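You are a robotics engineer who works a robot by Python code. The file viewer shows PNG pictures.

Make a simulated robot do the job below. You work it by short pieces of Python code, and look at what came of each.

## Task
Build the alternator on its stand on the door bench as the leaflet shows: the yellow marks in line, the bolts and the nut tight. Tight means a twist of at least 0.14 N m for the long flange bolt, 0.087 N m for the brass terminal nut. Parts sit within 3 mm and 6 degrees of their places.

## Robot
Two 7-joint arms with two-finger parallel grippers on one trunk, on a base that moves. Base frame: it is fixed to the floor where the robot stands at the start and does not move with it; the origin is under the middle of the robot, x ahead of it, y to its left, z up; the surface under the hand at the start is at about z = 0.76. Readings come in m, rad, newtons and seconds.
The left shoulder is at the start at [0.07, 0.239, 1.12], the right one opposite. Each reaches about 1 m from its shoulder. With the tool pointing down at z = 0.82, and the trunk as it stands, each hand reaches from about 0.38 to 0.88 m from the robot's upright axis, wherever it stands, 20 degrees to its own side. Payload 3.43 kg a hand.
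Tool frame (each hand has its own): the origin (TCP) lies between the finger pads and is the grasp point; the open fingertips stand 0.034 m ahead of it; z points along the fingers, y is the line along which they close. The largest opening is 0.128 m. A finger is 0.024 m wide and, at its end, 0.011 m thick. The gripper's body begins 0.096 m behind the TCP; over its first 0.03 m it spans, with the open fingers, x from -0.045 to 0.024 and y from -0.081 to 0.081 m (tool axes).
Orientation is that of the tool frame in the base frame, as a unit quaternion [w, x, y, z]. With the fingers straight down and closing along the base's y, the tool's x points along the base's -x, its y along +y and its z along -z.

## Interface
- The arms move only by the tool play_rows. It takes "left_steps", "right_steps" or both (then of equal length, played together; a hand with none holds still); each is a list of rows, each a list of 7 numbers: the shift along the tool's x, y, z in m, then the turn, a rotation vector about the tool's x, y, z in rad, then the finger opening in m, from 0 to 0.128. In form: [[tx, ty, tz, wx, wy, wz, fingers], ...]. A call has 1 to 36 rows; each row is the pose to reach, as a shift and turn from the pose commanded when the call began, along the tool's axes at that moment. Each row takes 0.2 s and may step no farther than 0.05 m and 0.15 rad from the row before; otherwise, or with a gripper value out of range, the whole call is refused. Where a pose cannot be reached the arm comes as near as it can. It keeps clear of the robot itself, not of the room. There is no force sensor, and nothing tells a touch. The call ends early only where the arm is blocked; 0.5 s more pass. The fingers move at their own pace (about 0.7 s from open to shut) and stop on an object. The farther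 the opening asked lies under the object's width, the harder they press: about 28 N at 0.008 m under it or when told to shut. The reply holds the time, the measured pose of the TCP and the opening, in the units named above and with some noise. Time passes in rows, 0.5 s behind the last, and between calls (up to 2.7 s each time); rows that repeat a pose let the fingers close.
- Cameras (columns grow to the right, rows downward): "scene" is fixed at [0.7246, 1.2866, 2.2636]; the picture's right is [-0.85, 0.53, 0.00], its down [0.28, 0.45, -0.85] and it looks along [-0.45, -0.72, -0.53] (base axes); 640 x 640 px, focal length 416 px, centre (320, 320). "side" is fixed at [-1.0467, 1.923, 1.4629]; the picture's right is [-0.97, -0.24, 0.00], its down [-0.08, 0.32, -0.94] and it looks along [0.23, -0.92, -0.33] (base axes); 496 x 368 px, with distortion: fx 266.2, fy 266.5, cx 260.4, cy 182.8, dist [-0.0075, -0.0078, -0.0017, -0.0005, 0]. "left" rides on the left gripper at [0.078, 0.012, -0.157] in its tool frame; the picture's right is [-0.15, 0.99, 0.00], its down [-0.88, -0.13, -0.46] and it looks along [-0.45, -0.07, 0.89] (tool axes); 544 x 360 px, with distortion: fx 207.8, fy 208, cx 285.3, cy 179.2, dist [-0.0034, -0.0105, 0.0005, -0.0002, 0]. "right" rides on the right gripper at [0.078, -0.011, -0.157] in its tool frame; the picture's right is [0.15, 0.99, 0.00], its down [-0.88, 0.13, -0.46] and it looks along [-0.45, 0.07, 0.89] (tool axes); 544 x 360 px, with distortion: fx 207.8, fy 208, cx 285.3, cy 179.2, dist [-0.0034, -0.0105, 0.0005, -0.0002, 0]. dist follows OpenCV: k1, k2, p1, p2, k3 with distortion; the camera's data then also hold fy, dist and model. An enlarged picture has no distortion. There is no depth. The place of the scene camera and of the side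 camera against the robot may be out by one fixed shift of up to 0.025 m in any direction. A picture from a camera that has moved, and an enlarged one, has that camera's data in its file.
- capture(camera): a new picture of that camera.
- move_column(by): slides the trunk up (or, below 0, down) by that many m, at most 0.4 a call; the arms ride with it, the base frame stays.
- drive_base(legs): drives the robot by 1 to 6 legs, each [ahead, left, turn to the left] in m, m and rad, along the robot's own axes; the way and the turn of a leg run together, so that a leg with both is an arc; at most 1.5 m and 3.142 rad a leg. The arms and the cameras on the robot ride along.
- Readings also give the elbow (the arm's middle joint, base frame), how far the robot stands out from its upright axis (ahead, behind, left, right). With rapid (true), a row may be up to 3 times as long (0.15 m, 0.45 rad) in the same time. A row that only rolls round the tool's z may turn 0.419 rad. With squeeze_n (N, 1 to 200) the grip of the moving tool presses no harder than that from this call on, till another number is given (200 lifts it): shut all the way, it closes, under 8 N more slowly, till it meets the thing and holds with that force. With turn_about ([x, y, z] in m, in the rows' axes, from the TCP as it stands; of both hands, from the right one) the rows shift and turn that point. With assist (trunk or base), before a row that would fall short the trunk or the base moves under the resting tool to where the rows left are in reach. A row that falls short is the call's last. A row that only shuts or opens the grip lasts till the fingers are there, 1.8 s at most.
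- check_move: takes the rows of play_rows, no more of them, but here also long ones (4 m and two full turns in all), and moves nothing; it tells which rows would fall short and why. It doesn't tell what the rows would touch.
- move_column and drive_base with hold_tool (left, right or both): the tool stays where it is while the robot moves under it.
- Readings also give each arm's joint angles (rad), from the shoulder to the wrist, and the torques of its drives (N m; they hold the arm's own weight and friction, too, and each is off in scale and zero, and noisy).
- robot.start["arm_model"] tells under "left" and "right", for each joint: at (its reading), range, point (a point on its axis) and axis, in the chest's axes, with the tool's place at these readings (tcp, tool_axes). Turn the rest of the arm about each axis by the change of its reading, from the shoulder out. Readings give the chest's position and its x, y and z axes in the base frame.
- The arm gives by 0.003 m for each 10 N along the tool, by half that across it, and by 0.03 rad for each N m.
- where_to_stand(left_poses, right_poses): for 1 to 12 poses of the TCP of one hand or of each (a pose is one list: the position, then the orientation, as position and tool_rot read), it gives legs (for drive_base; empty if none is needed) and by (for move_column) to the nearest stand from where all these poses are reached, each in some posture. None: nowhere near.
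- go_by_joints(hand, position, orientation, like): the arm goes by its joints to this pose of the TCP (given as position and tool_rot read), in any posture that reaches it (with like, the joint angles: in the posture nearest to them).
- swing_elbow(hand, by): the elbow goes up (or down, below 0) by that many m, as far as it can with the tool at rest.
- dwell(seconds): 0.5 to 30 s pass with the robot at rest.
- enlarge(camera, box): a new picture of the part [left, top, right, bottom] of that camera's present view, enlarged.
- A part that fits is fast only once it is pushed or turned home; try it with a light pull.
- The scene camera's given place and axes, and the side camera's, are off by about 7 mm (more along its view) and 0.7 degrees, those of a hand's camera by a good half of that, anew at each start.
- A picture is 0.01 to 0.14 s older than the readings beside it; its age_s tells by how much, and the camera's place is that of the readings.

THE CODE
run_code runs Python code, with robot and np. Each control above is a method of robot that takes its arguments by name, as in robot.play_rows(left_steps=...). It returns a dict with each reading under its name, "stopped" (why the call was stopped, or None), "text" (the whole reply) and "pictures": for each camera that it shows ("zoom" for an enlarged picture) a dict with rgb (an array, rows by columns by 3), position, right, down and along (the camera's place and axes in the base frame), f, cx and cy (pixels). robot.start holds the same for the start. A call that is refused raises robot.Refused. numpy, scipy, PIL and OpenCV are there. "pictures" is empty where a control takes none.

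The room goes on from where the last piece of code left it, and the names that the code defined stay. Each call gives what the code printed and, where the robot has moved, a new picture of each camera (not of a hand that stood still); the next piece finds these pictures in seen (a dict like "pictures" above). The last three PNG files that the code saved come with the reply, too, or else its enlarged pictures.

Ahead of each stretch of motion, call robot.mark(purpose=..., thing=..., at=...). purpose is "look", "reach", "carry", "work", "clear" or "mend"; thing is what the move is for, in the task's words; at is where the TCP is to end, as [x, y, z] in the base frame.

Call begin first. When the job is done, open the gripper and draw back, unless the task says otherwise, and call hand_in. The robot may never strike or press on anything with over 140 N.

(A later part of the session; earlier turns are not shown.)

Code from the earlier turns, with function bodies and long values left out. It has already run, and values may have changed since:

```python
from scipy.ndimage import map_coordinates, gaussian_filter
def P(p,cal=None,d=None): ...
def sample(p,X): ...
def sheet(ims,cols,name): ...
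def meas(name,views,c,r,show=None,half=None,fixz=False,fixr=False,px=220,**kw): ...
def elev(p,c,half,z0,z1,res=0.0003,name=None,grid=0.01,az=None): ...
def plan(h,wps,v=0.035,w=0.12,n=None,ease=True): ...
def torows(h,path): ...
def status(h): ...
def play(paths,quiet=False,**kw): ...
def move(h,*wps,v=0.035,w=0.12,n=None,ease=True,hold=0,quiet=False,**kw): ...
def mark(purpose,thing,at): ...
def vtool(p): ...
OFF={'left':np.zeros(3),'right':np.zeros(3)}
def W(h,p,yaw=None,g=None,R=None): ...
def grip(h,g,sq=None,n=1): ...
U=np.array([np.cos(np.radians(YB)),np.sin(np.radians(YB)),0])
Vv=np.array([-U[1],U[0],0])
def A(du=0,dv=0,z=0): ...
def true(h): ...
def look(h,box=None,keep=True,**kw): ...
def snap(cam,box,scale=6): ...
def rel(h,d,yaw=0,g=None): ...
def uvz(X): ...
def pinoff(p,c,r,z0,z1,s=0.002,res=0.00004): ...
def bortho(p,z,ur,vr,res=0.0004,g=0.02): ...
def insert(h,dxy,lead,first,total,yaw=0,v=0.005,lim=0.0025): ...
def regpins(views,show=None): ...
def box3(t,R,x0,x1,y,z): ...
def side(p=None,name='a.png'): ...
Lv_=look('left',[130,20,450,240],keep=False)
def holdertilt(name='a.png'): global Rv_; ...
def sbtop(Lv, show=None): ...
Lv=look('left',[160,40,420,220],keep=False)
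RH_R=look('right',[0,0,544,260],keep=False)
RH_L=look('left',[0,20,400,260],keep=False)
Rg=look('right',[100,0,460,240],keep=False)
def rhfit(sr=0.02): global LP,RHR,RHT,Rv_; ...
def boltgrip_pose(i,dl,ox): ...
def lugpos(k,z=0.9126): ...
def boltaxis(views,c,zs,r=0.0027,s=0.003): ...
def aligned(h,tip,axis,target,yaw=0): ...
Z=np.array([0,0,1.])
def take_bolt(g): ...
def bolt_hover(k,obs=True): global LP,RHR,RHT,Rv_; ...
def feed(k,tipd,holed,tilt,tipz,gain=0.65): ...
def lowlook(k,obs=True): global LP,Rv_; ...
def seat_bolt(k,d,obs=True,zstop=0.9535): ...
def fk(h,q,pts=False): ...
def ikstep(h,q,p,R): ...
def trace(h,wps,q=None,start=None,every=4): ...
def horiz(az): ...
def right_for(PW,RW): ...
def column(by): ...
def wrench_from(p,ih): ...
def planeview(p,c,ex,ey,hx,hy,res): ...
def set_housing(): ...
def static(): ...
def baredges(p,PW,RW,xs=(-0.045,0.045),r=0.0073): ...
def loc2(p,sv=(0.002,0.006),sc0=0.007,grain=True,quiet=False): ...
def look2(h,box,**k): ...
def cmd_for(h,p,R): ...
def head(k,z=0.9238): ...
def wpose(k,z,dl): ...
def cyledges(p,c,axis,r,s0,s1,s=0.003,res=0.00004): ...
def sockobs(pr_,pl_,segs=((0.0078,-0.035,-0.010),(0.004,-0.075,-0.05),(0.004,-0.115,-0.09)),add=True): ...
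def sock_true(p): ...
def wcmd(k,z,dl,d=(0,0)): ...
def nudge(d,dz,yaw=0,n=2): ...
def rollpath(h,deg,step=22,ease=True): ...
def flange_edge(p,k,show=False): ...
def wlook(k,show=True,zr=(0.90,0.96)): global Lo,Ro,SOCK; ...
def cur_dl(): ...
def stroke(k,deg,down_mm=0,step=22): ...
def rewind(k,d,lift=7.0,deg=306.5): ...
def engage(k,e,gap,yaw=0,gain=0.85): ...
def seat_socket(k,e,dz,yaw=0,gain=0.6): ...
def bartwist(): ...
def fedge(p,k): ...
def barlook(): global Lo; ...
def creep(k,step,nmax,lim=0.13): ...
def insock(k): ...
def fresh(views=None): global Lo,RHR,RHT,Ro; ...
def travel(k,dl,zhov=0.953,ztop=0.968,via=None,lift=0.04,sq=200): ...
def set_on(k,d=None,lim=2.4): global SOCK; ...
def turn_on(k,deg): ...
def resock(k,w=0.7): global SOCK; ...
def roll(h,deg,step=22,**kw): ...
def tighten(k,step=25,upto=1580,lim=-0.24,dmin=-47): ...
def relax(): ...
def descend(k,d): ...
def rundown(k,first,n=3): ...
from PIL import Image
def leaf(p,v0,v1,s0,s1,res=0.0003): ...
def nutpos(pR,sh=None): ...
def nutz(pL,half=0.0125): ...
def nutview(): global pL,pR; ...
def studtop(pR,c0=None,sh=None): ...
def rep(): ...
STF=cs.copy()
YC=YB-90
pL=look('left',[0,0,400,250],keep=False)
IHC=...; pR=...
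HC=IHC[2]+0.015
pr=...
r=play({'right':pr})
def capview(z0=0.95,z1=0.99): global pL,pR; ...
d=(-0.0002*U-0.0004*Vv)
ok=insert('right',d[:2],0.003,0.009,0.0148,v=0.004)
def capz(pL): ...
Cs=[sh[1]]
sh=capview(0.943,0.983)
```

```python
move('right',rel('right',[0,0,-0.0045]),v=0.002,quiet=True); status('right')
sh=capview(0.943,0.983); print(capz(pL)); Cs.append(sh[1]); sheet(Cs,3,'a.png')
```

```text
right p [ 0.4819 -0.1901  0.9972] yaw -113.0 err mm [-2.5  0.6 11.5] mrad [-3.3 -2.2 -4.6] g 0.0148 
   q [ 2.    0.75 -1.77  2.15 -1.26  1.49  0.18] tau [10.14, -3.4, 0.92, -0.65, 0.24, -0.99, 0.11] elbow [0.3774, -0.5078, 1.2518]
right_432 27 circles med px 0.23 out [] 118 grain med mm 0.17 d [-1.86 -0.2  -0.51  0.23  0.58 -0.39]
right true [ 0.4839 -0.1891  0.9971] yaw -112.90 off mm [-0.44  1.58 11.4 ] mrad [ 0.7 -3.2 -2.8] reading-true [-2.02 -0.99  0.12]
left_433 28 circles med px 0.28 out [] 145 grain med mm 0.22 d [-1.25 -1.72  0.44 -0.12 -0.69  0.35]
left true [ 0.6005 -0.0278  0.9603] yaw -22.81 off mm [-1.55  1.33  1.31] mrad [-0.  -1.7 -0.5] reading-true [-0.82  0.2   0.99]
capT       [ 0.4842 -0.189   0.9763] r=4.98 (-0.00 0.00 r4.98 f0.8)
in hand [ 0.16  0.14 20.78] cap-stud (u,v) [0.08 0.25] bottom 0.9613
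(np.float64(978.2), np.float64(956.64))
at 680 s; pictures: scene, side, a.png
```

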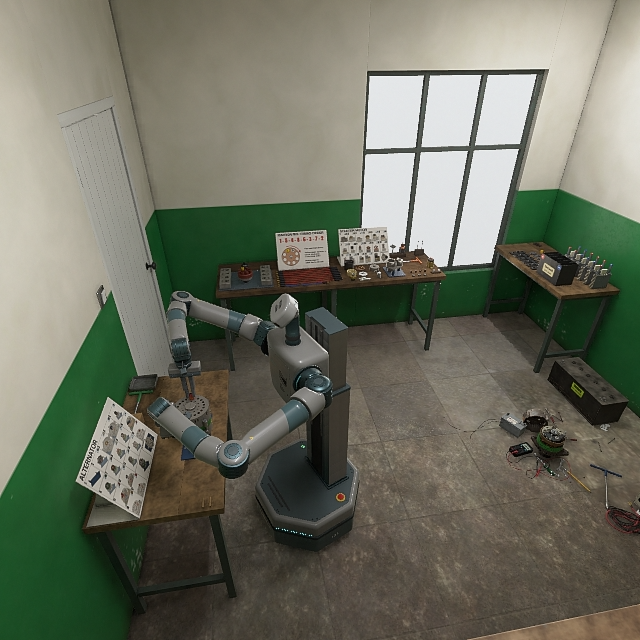

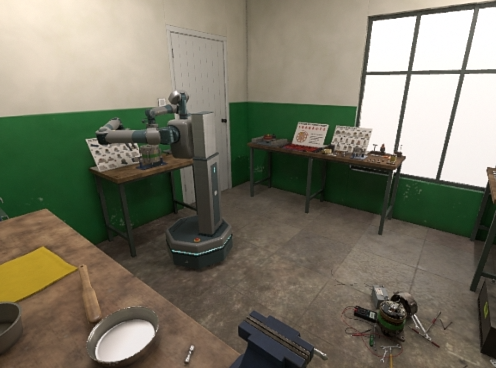

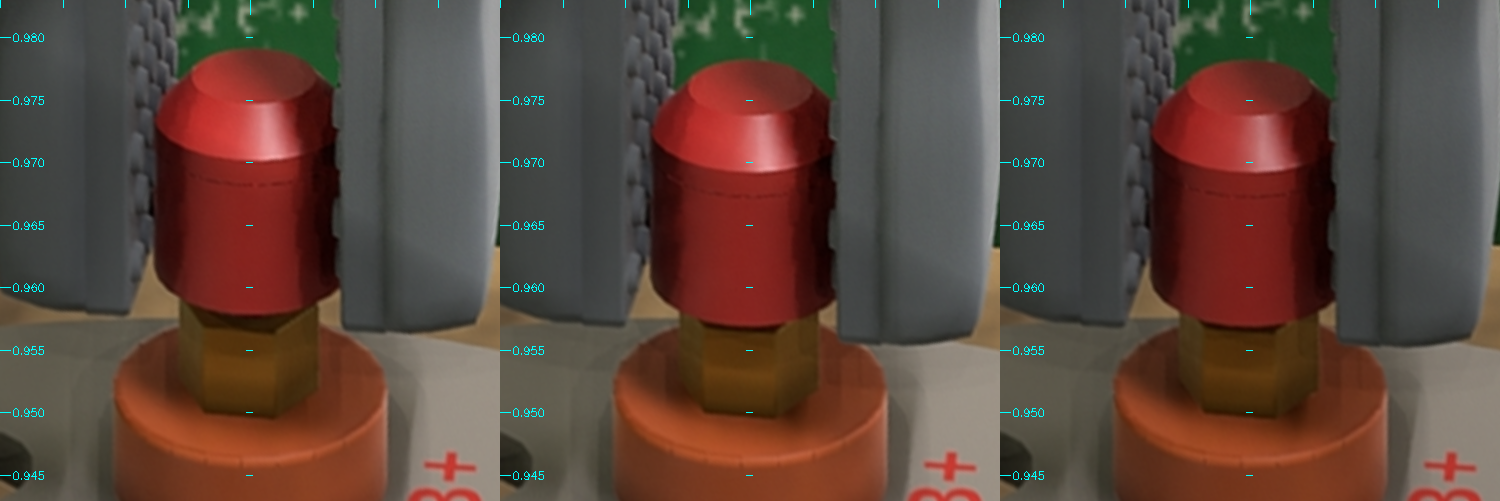

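```python
mark('work','red cap',true('right'))
move('right',rel('right',[0,0,0.0094+0.0018]),v=0.004,quiet=True); status('right')
sh=capview(0.943,0.983); print(capz(pL)); Cs.append(sh[1]); sheet(Cs,4,'a.png')
```

```text
right p [ 0.4832 -0.1891  0.9959] yaw -113.0 err mm [-1.2  1.6 -1. ] mrad [ 1.1  5.5 -4.6] g 0.0148 
   q [ 2.02  0.75 -1.78  2.15 -1.25  1.48  0.18] tau [21.11, -2.82, 8.07, -3.72, 0.41, -0.14, 0.1] elbow [0.3753, -0.5082, 1.2547]
right_434 27 circles med px 0.26 out [] 121 grain med mm 0.19 d [-2.83 -1.39 -0.16  0.64 -0.36  0.15]
right true [ 0.4842 -0.1891  0.9963] yaw -112.89 off mm [-0.16  1.63 -0.54] mrad [ 2.6  2.4 -2.6] reading-true [-1.   -0.05 -0.44]
left_435 27 circles med px 0.31 out [] 137 grain med mm 0.20 d [-0.9   0.35  0.44 -0.27  0.08  0.73]
left true [ 0.6015 -0.0279  0.9598] yaw -22.78 off mm [-0.61  1.23  0.76] mrad [ 0.4 -0.8 -0.5] reading-true [-0.56 -0.3   1.14]
capT       [ 0.4842 -0.1894  0.9756] r=4.99 (-0.00 -0.00 r4.99 f0.9)
in hand [-0.3   0.18 20.78] cap-stud (u,v) [ 0.25 -0.07] bottom 0.9606
(np.float64(978.2), np.float64(956.68))
at 681 s; pictures: scene, side, a.png
```

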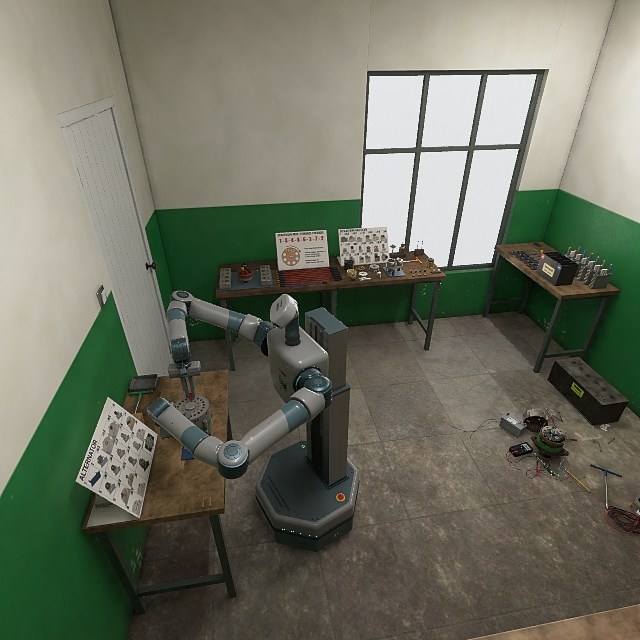

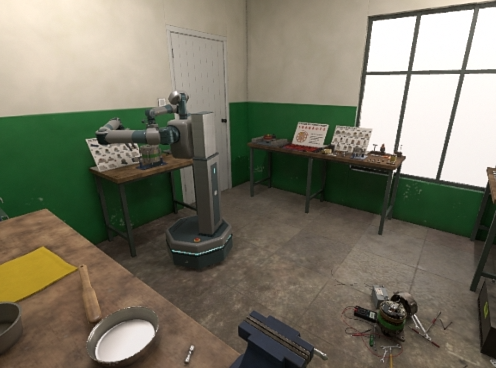

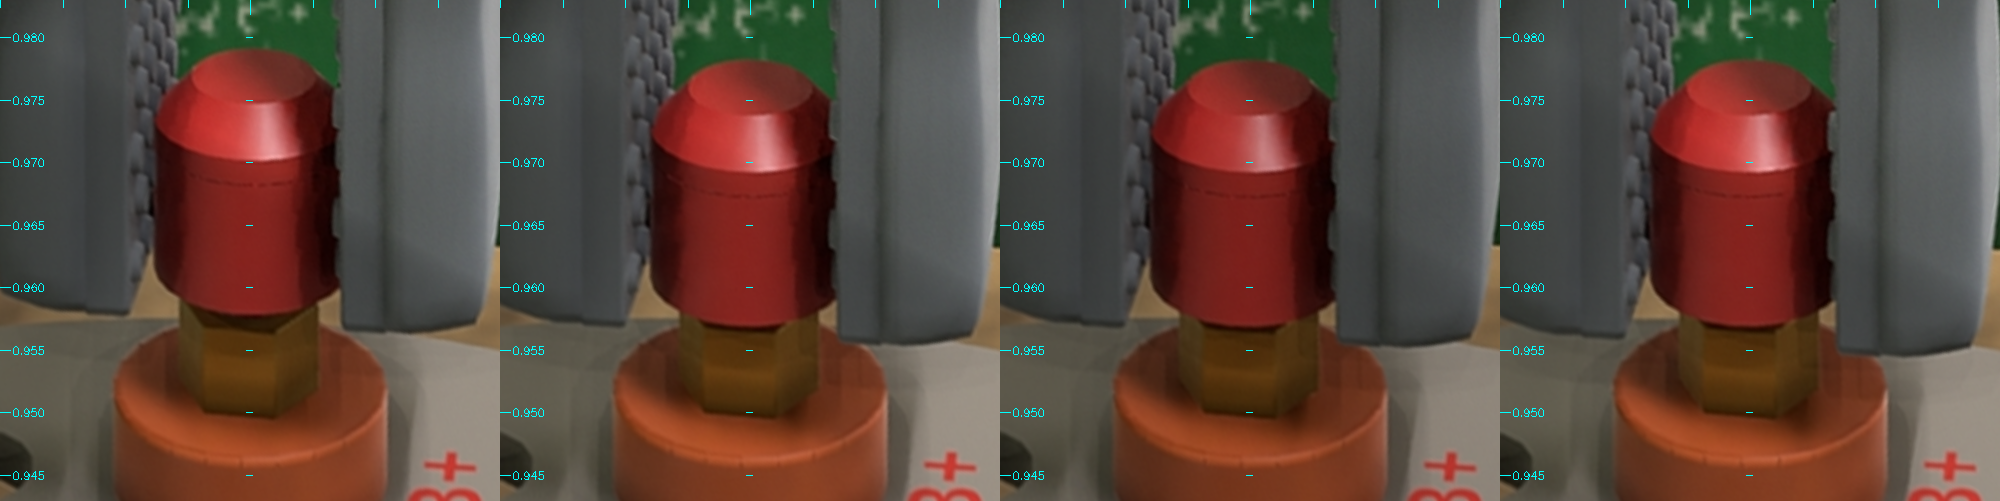

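```python
mark('clear','red cap',true('right')+0.04*Z)
grip('right',0.03)
pR=look('right',[200,0,390,190],keep=False)
im=bortho(pR,0.9445,(-0.085,0.085),(-0.085,0.085),res=0.00015)
Image.fromarray(np.clip(255*(im/255.)**0.6,0,255).astype(np.uint8)).save('a.png')
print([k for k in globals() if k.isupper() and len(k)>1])
```

```text
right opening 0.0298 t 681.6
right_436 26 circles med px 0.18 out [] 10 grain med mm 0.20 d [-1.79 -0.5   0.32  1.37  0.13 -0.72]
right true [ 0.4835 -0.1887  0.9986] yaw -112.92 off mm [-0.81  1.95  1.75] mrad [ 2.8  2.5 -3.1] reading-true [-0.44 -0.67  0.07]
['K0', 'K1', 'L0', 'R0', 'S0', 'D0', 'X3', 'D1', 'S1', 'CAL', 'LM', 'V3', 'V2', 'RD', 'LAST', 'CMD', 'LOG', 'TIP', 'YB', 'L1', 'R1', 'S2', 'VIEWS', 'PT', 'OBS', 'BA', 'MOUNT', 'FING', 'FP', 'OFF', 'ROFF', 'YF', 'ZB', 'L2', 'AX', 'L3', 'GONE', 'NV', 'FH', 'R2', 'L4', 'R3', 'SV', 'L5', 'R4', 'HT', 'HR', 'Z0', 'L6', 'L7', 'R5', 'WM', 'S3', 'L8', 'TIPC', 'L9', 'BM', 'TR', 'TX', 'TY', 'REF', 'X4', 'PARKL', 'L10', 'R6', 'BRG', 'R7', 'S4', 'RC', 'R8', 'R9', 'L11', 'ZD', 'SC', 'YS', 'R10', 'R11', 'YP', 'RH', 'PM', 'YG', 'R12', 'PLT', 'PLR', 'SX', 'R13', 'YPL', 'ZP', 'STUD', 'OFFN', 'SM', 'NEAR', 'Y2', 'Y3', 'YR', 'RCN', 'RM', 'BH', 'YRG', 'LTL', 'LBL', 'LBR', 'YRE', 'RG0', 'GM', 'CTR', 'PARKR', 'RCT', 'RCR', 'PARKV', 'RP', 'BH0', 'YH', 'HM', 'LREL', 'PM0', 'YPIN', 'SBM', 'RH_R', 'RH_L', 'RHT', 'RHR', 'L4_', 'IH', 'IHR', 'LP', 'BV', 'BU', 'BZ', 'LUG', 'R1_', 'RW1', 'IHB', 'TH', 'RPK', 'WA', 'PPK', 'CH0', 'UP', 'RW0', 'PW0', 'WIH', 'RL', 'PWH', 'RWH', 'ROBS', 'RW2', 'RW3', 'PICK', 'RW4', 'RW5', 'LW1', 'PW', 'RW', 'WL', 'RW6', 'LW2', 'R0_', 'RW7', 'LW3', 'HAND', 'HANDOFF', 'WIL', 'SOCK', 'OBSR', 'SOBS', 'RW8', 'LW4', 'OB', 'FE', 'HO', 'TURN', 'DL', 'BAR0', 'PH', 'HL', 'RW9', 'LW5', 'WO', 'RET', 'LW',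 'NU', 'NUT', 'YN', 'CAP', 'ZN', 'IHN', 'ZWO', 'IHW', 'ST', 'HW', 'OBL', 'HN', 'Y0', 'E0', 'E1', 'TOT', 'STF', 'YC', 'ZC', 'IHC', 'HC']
at 682 s; pictures: scene, right, side, a.png
```

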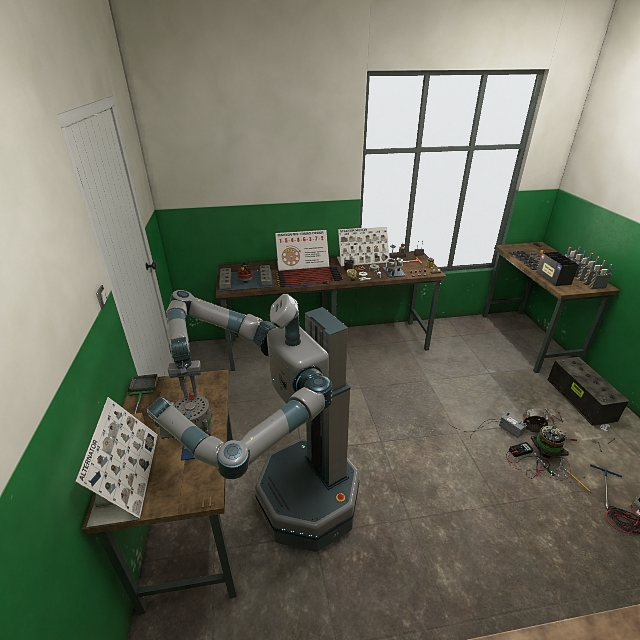

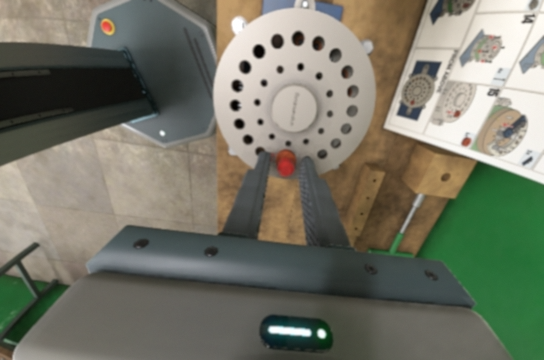

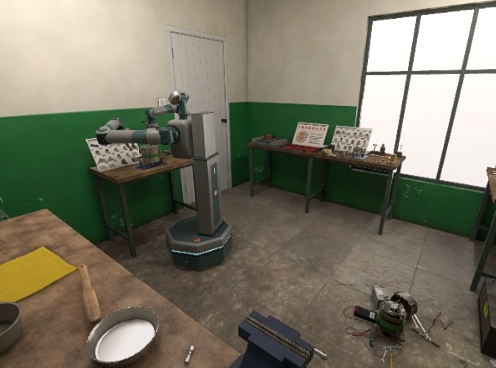

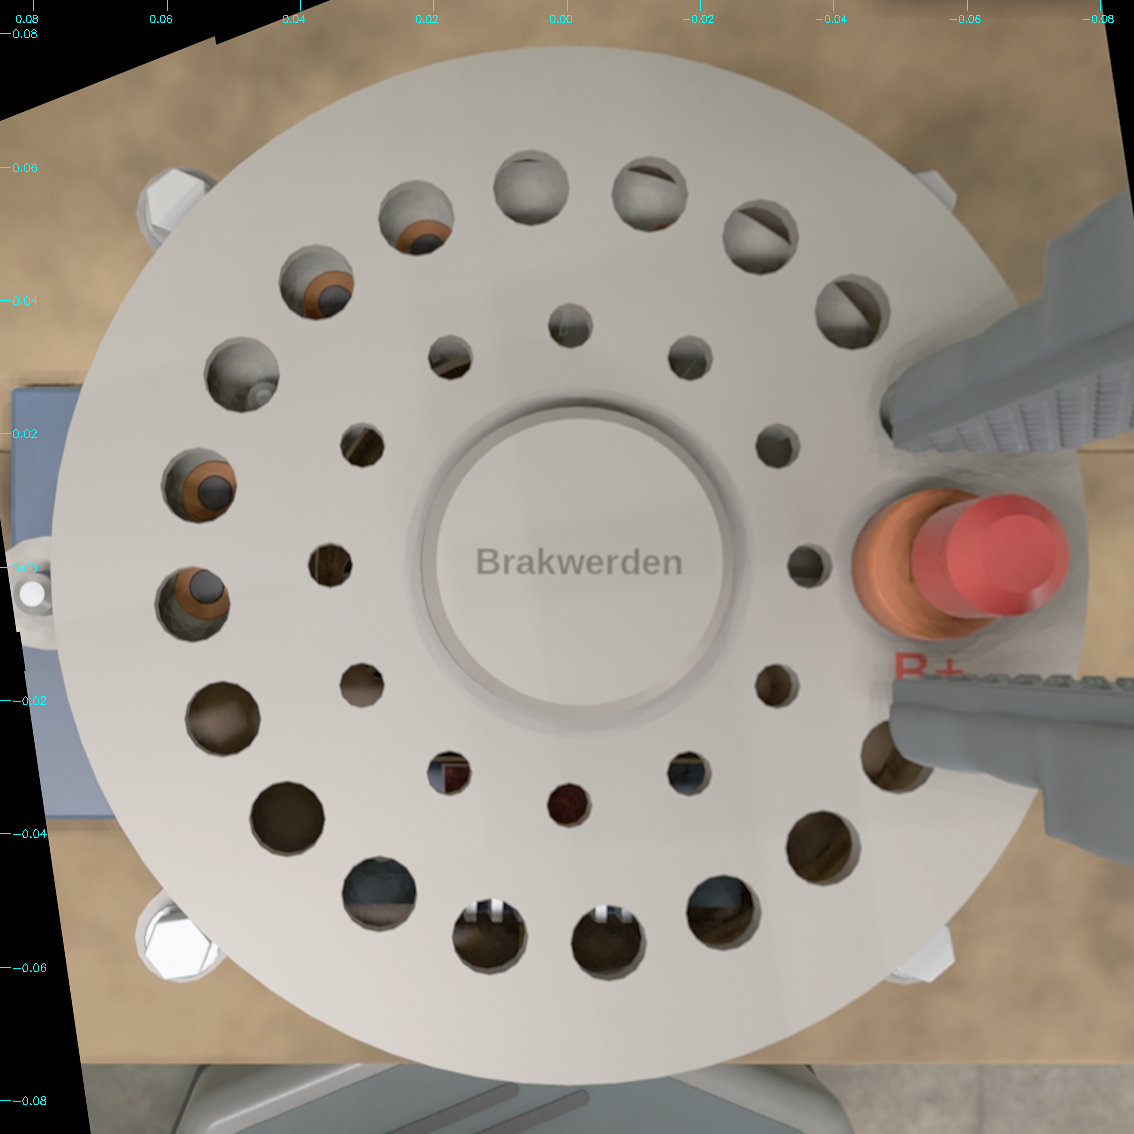

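```python
for n in ['HM','BH','BH0','YH','RG0','GM','CTR','RCT','RCR','PLT','PLR','YPIN']:
    print(n,repr(globals()[n])[:700])
cands=[(k,v) for k,v in globals().items() if isinstance(v,dict) and 'rgb' in v and 'cam' in v]
print([(k,v['cam'],v.get('name')) for k,v in cands])
```

```text
HM {'L': (array([0.   , 0.011, 0.   ]), np.float64(0.00245425336458295)), 'R': (array([ 0.   , -0.011,  0.   ]), np.float64(0.00245425336458295))}
BH ['B_h0', 'B_h1', 'B_h2', 'B_h3', 'B_h4', 'B_h5', 'B_h6', 'B_h7', 'B_h8', 'B_h9', 'B_h10', 'B_h11']
BH0 array([ 0.644 , -0.0956,  0.7667])
YH np.float64(-8.281294679640451)
RG0 array([0.5629, 0.0465, 0.7667])
GM {'L': (array([0.   , 0.027, 0.   ]), 0.0033), 'R': (array([ 0.   , -0.027,  0.   ]), 0.0033)}
CTR array([ 0.5046, -0.1403])
RCT array([ 0.5039, -0.1402,  0.9204])
RCR array([[ 0.9224,  0.3861, -0.0047],
       [-0.3861,  0.9224,  0.0031],
       [ 0.0056, -0.0011,  1.    ]])
PLT array([ 0.5057, -0.1409,  0.9034])
PLR array([[ 0.92  ,  0.392 , -0.0001],
       [-0.392 ,  0.92  ,  0.0003],
       [ 0.0002, -0.0002,  1.    ]])
YPIN np.float64(-22.816772549134285)
[('L0', 'left', 'L0'), ('R0', 'right', 'R0'), ('S0', 'scene', 'S0'), ('D0', 'side', None), ('v', 'right', 'right_95'), ('Lf', 'left', None), ('D1', 'side', None), ('S1', 'scene', None), ('Lw', 'left', None), ('Rw', 'right', None), ('La', 'left', None), ('Ra', 'right', None), ('L1', 'left', 'L1'), ('R1', 'right', 'R1'), ('S2', 'scene', 'S2'), ('L2', 'left', 'L2'), ('L3', 'left', 'left_2'), ('R2', 'right', 'right_1'), ('L4', 'left', 'left_3'), ('R3', 'right', 'right_4'), ('L5', 'left', 'left_8'), ('R4', 'right', 'right_9'), ('L6', 'left', 'left_10'), ('L7', 'left', 'left_35'), ('R5', 'right', 'right_34'), ('S3', 'scene', 'S3'), ('L8', 'left', 'left_13'), ('p2', 'left', None), ('L9',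 'left', 'left_20'), ('Dn', 'side', None), ('Sn', 'scene', None), ('Rb', 'right', None), ('L10', 'left', 'left_36'), ('R6', 'right', 'right_37'), ('R7', 'right', 'right_38'), ('S4', 'scene', None), ('R8', 'right', 'right_39'), ('R9', 'right', 'right_47'), ('L11', 'left', 'left_65'), ('Rst', 'right', 'right_49'), ('R10', 'right', 'right_50'), ('R11', 'right', 'right_59'), ('R12', 'right', 'right_61'), ('R13', 'right', 'right_64'), ('Rv_', 'right', 'right_198'), ('Lv_', 'left', 'left_128'), ('Rr', 'right', 'right_84'), ('Lg', 'left', 'left_89'), ('Rg', 'right', 'right_153'), ('PARKV', 'right', 'right_95'), ('LREL', 'left', 'left_102'), ('Lv', 'left', 'left_148'), ('RH_R', 'right', 'right_150'), ('RH_L', 'left', 'left_151'), ('LP', 'left', 'left_193'), ('Rw_', 'right', 'right_167'), ('p1', 'right', None), ('RW1', 'right', 'right_192'), ('RW2', 'right', 'right_197'), ('RW3', 'right', 'right_198'), ('RW4', 'right', 'right_199'), ('RW5', 'right', 'right_200'), ('LW1', 'left', 'left_201'), ('RW6', 'right', 'right_202'), ('LW2', 'left', 'left_203'), ('RW7', 'right', 'right_210'), ('LW3', 'left', 'left_211'), ('RW8', 'right', 'right_212'), ('LW4', 'left', 'left_213'), ('Ro', 'right', 'right_382'), ('Lo', 'left', 'left_383'), ('Ro2', 'right', None), ('RW9', 'right', 'right_384'), ('LW5', 'left', 'left_385'), ('pLst', 'left', 'left_386'), ('pR', 'right', 'right_436'), ('pL', 'left', 'left_435'), ('pR2', 'right', 'right_389'), ('pR3', 'right', 'right_390'), ('pR4', 'right', 'right_391'), ('pR5', 'right', 'right_392'), ('pL4', 'left', 'left_393'), ('pL5', 'left', 'left_394')]
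at 682 s; pictures: none, as the robot has not moved
```

```python
def gam(im): return np.clip(255*(im/255.)**0.55,0,255).astype(np.uint8)
ims=[]
for p in [Lv_,Lv,RH_L,RH_R,Rg,pR]:
    print(p['name'],np.round(uvz(P(p)[2]),3))
    ims.append(gam(bortho(p,0.925,(-0.065,0.0),(-0.035,0.035),res=0.00012,g=0.01)))
sheet(ims,3,'a.png')
```

```text
left_128 [-0.126  0.008  1.101]
left_148 [-0.08   0.008  1.124]
left_151 [-0.08   0.008  1.124]
right_150 [-0.042 -0.293  1.077]
right_153 [-0.113 -0.393  1.013]
right_436 [-0.011  0.029  1.156]
at 682 s; pictures: a.png
```

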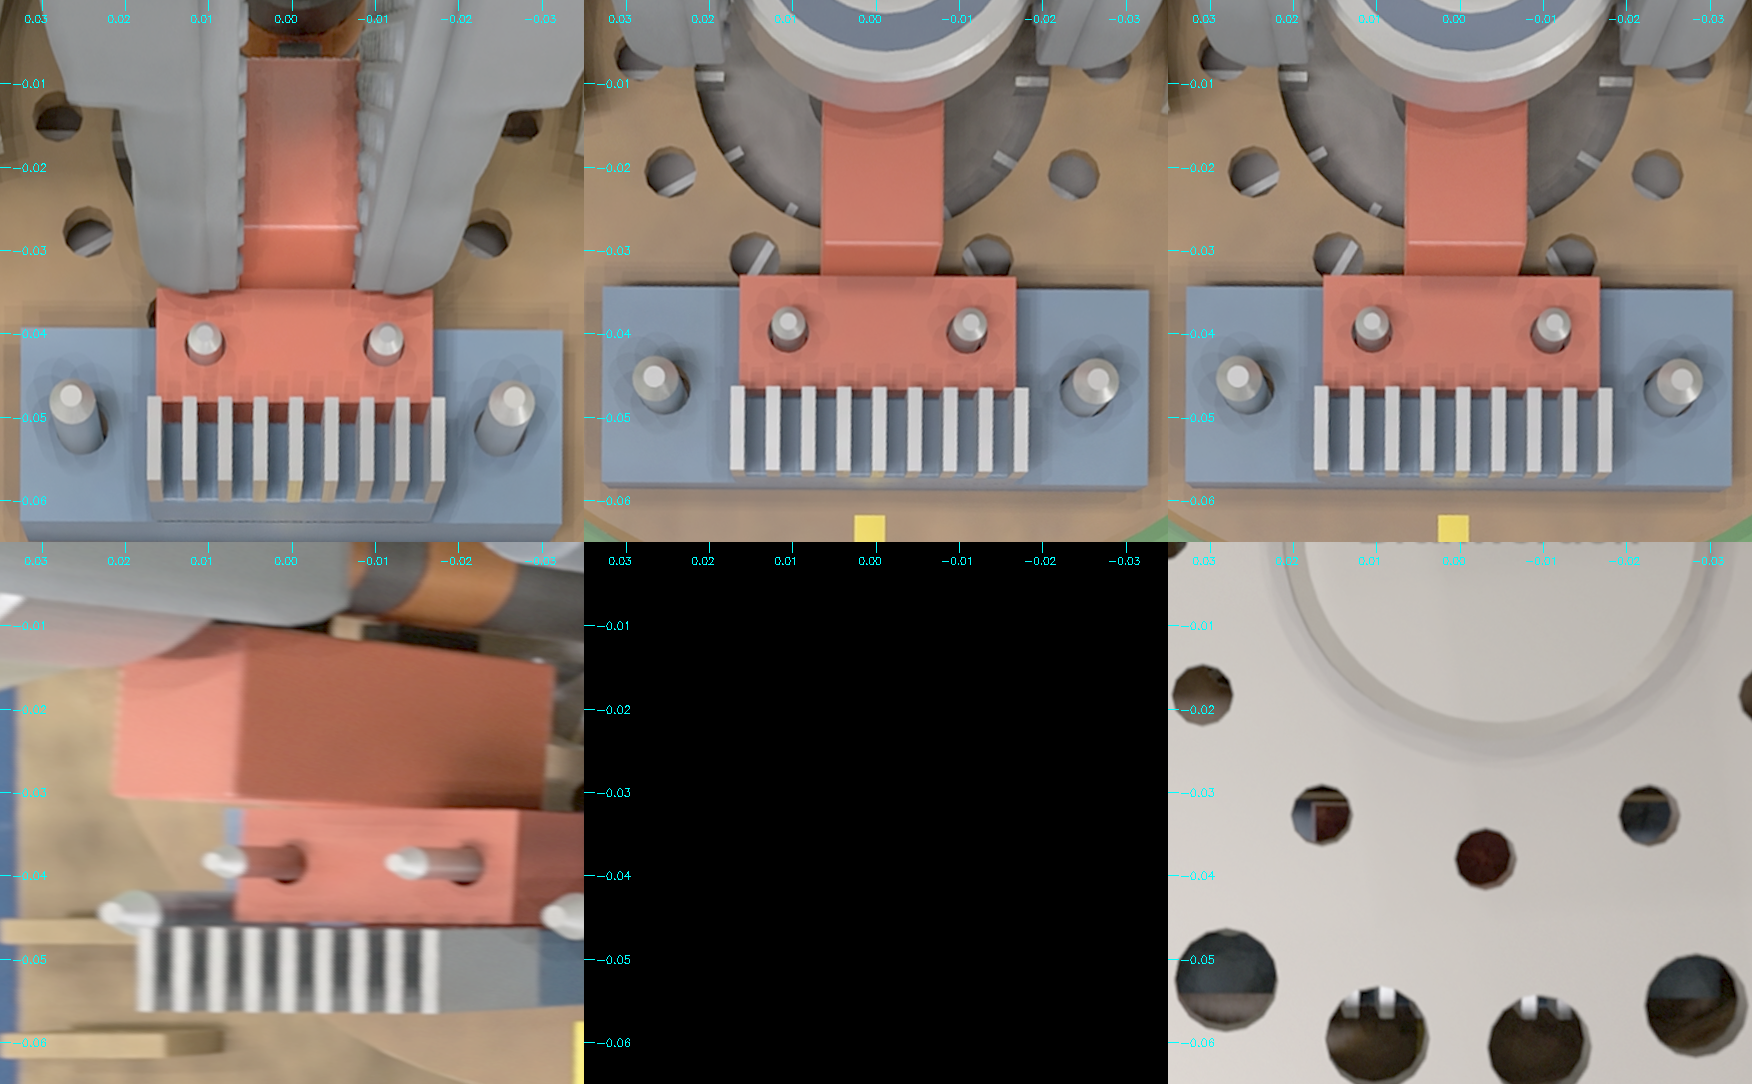

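```python
pL=look('left',[0,0,400,250],keep=False); print(np.round(uvz(P(pL)[2]),4))
def avgsnap(cam,box,ref,n=6):
    ps=[snap(cam,box) for _ in range(n)]
    return ps
im=planeview(pL,A(-0.03,0.03,0.9445),U,-Vv,0.045,0.045,0.0001)
sheet([gam(im),gam(planeview(pL,A(-0.03,0.0,0.9196),U,-Vv,0.045,0.045,0.0001))],2,'a.png')
```

```text
left_437 27 circles med px 0.31 out [] 147 grain med mm 0.22 d [-0.78  0.27  0.34 -0.35  0.03  0.63]
left true [ 0.6013 -0.0277  0.9601] yaw -22.78 off mm [-0.74  1.42  1.08] mrad [ 0.1 -1.1 -0.2] reading-true [-0.53 -0.39  1.02]
[-0.0339  0.2129  1.0965]
at 682 s; pictures: a.png
```

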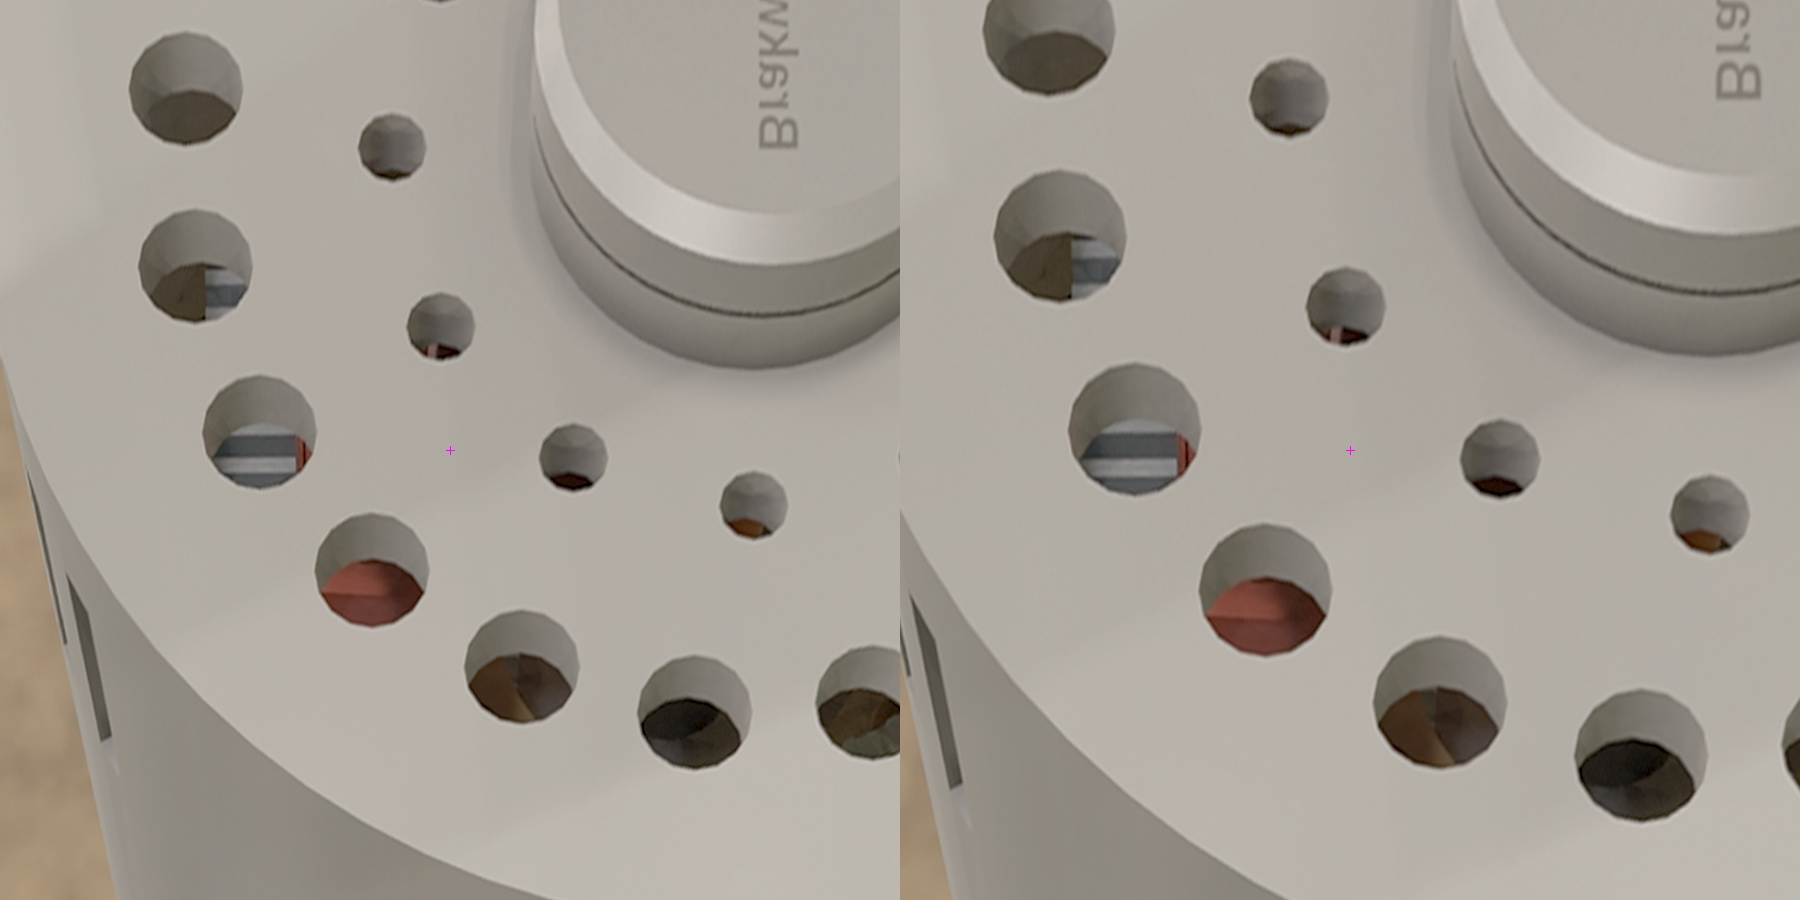

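```python
def avgview(h,box,ref,fn,n=6):
    out=[]
    for _ in range(n):
        p=snap(h,box); 
        # same camera at rest: reuse the reference view's pose
        q=dict(ref); uv=None
        out.append(p)
    return out
import io,contextlib
PS=[]
with contextlib.redirect_stdout(io.StringIO()):
    for _ in range(6): PS.append(look('left',[0,0,400,250],keep=False))
def upl(p,v,ur,zr,res=0.00003):
    Ug,Zg=np.meshgrid(np.arange(ur[0],ur[1],res),np.arange(zr[1],zr[0],-res))
    return sample(p,A(0,v,0)+Ug[...,None]*U+Zg[...,None]*Z).astype(float)
ur=(-0.060,-0.028); zr=(0.912,0.942); res=0.00003
ims=[upl(p,0.0174,ur,zr) for p in PS]; m=np.mean(ims,0)
Image.fromarray(gam(m)).save('a.png')
def slope(im,u0,u1,z0,z1,sign):
    g=gaussian_filter(im.sum(-1),(4,6)); g=np.gradient(g,axis=0)*sign
    j=np.arange(int((u0-ur[0])/res),int((u1-ur[0])/res)); i0,i1=int((zr[1]-z1)/res),int((zr[1]-z0)/res)
    i=g[i0:i1,j].argmax(0)+i0; z=zr[1]-i*res; u=ur[0]+j*res
    k=np.polyfit(u,z,1); w=np.abs(z-np.polyval(k,u))<0.00012; k=np.polyfit(u[w],z[w],1)
    return round(np.degrees(np.arctan(k[0])),2),round(np.polyval(k,(u0+u1)/2)*1e3,2),round(w.mean(),2)
print([slope(i,-0.0432,-0.0338,0.9185,0.9225,-1) for i in ims+[m]])
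```

```text
[(np.float64(9.99), np.float64(920.56), np.float64(0.11)), (np.float64(-2.29), np.float64(920.12), np.float64(0.1)), (np.float64(-4.06), np.float64(920.06), np.float64(0.09)), (np.float64(-2.66), np.float64(920.11), np.float64(0.1)), (np.float64(-3.87), np.float64(920.06), np.float64(0.09)), (np.float64(-2.54), np.float64(920.11), np.float64(0.1)), (np.float64(-2.7), np.float64(920.11), np.float64(0.1))]
at 682 s; pictures: a.png
```

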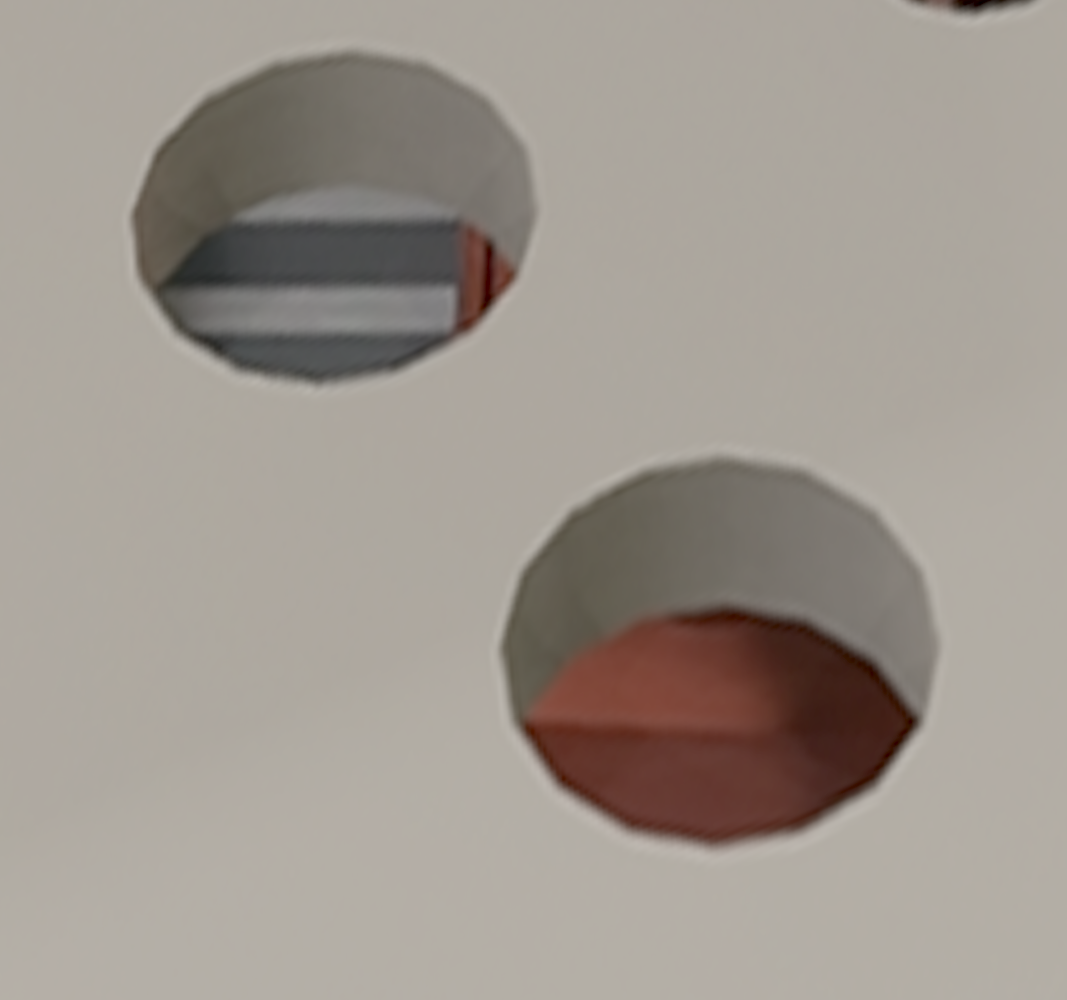

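```python
print('foot',[slope(i,-0.0434,-0.0376,0.9193,0.9212,-1) for i in ims+[m]])
print('fin ',[slope(i,-0.0535,-0.047,0.9326,0.9342,1) for i in [m]])
with contextlib.redirect_stdout(io.StringIO()):
    PR=[look('right',[200,0,390,190],keep=False) for _ in range(6)]
mm=np.mean([planeview(p,A(-0.036,0.0,0.9196),-Vv,U,0.03,0.024,0.00004).astype(float) for p in PR],0)
Image.fromarray(np.clip(255*(mm/160.)**0.5,0,255).astype(np.uint8)).save('a.png')
```

```text
foot [(np.float64(-2.88), np.float64(920.21), np.float64(1.0)), (np.float64(-2.93), np.float64(920.21), np.float64(1.0)), (np.float64(-2.85), np.float64(920.21), np.float64(1.0)), (np.float64(-2.81), np.float64(920.21), np.float64(1.0)), (np.float64(-3.06), np.float64(920.21), np.float64(1.0)), (np.float64(-3.0), np.float64(920.21), np.float64(1.0)), (np.float64(-2.92), np.float64(920.21), np.float64(1.0))]
fin  [(np.float64(0.45), np.float64(933.38), np.float64(1.0))]
at 682 s; pictures: a.png
```

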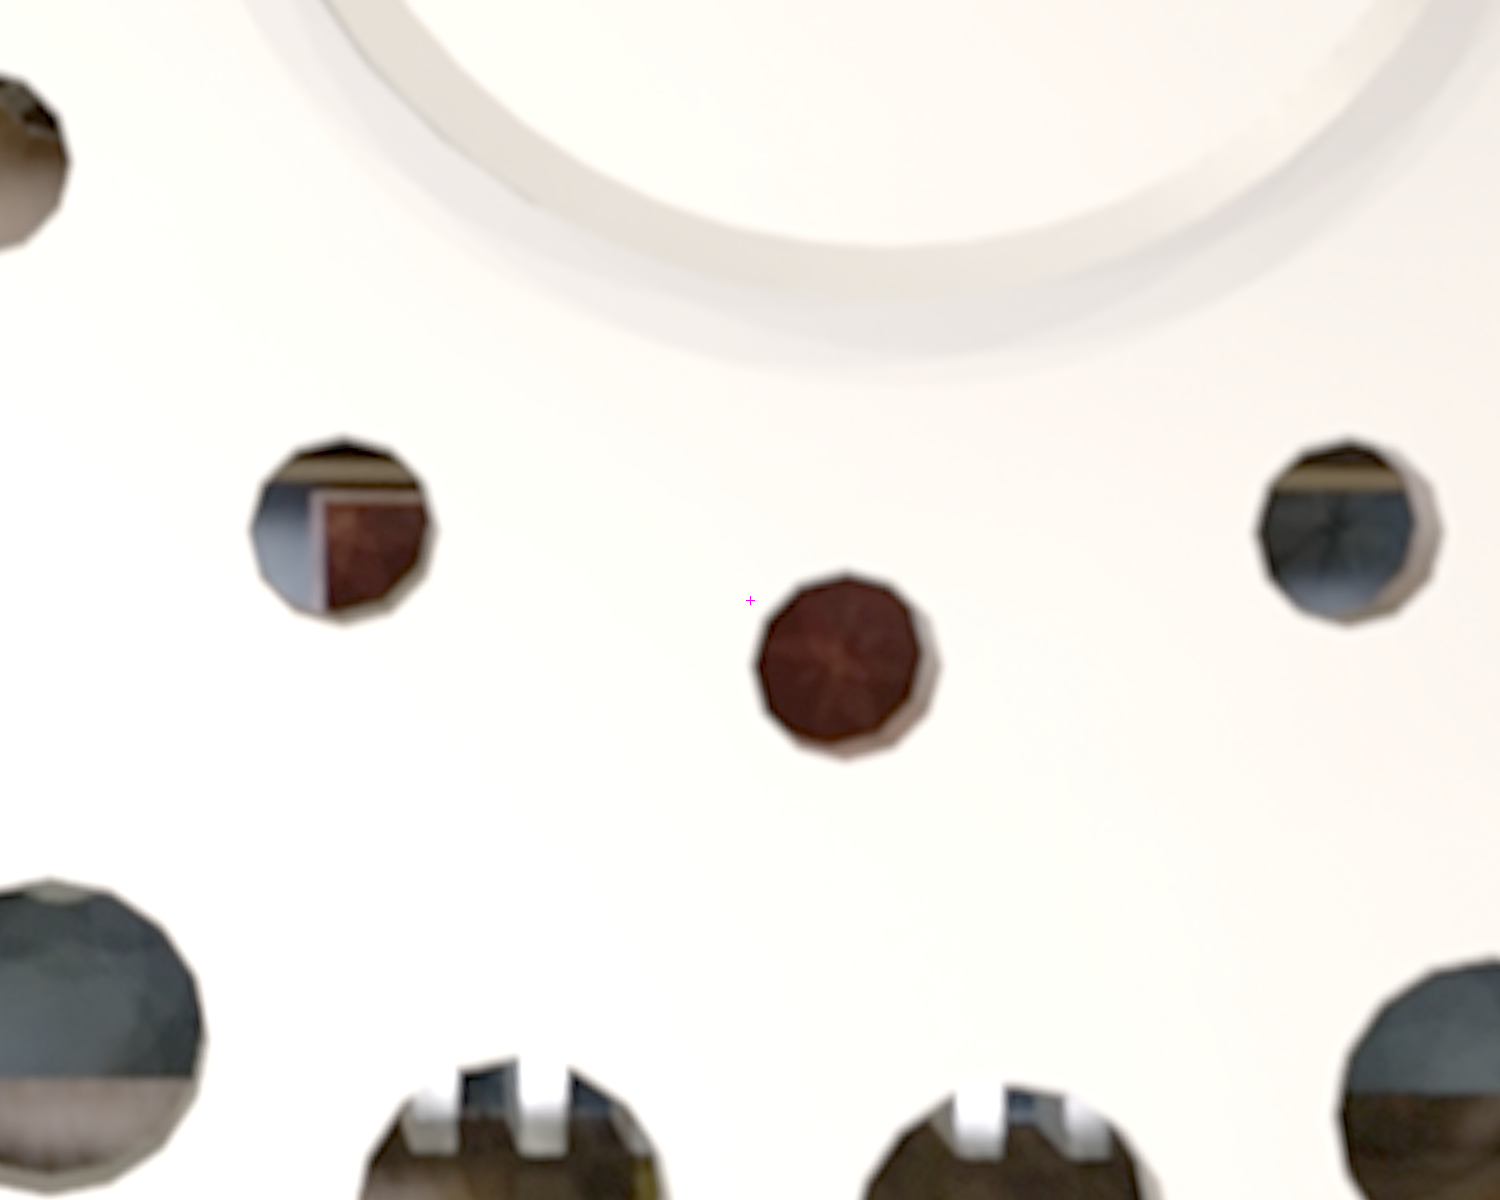

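```python
ER=A(-0.04,-0.23,1.08); EL=A(-0.12,0.21,1.03)
pr=plan('right',[rel('right',[0,0,0.04]),W('right',A(-0.012,-0.11,1.072),g=0.06),W('right',ER,g=0.09)],v=0.03)
pl=plan('left',[W('left',EL,g=0.09)],v=0.03,n=len(pr))
print(robot.check_move(right_steps=torows('right',pr),left_steps=torows('left',pl))['text'][:300])
mark('clear','red cap',ER)
r=play({'right':pr,'left':pl}); print(r['stopped'])
pL=look('left',[0,0,400,260],keep=False); pR=look('right',[100,0,460,240],keep=False)
# unrolled front of the alternator
th=np.radians(np.arange(130,215,0.08)); zz=np.arange(0.95,0.78,-0.00015); T,Zg=np.meshgrid(th,zz)
X=A(0,0,0)+0.078*(np.cos(T)[...,None]*U+np.sin(T)[...,None]*Vv)+Zg[...,None]*Z
un=np.clip(sample(pL,X),0,255).astype(np.uint8); Image.fromarray(un).save('b.png')
f=un.astype(float); ye=(f[...,0]>1.7*f[...,2])&(f[...,1]>1.45*f[...,2])&(f[...,0]>f[...,1])&(f[...,0]>110)
for z0,z1 in[(0.885,0.94),(0.815,0.85)]:
    s=ye&(Zg>z0)&(Zg<z1)&(np.abs(T-np.pi)<0.15); print(z0,z1,s.sum(),'mark at deg',np.round(np.degrees(np.median(T[s]))-180,2) if s.any() else None)
q=robot.enlarge(camera='left',box=[60,100,300,260]); Image.fromarray(q['pictures']['zoom']['rgb']).save('a.png')
print(capz(pL))
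```

```text
every row is in reach
right p [ 0.3769 -0.3376  1.0802] yaw -113.0 err mm [-2.8  1.1  2. ] mrad [ 1.1  5.5 -4.6] g 0.0899 
   q [ 2.26  1.19 -1.7   2.32 -1.03  1.77 -0.01] tau [11.68, -8.52, 5.35, -4.37, -0.07, -0.02, 0.18] elbow [0.2174, -0.6244, 1.2342]
left p [0.4746 0.0999 1.0308] yaw -22.6 err mm [-1.3  1.3  1.9] mrad [ 2.1 -3.1  3.8] g 0.0902 
   q [ 1.63  0.73 -1.27  2.05 -1.13  1.49 -2.15] tau [22.6, -1.3, 9.4, -1.44, 0.11, -0.46, 0.07] elbow [0.4108, 0.4991, 1.1467]
None
left_450 11 circles med px 0.26 out [] 203 grain med mm 0.22 d [ 0.23 -1.66  0.34  1.37 -0.8  -1.03]
left true [0.4754 0.1004 1.0304] yaw -22.57 off mm [-0.48  1.77  1.52] mrad [ 1.4 -3.5  4.2] reading-true [-0.82 -0.46  0.35]
right_451 1 circles med px 0.41 out [] 195 grain med mm 0.12 d [-0.13 -0.94  0.73  2.    0.13  0.07]
right true [ 0.3785 -0.337   1.0794] yaw -112.91 off mm [-1.18  1.69  1.16] mrad [ 1.9  2.5 -2.9] reading-true [-1.58 -0.62  0.8 ]
0.885 0.94 11655 mark at deg 0.0
0.815 0.85 6520 mark at deg -1.52
(np.float64(978.92), np.float64(956.6))
at 684 s; pictures: scene, right, left, side, b.png, a.png
```

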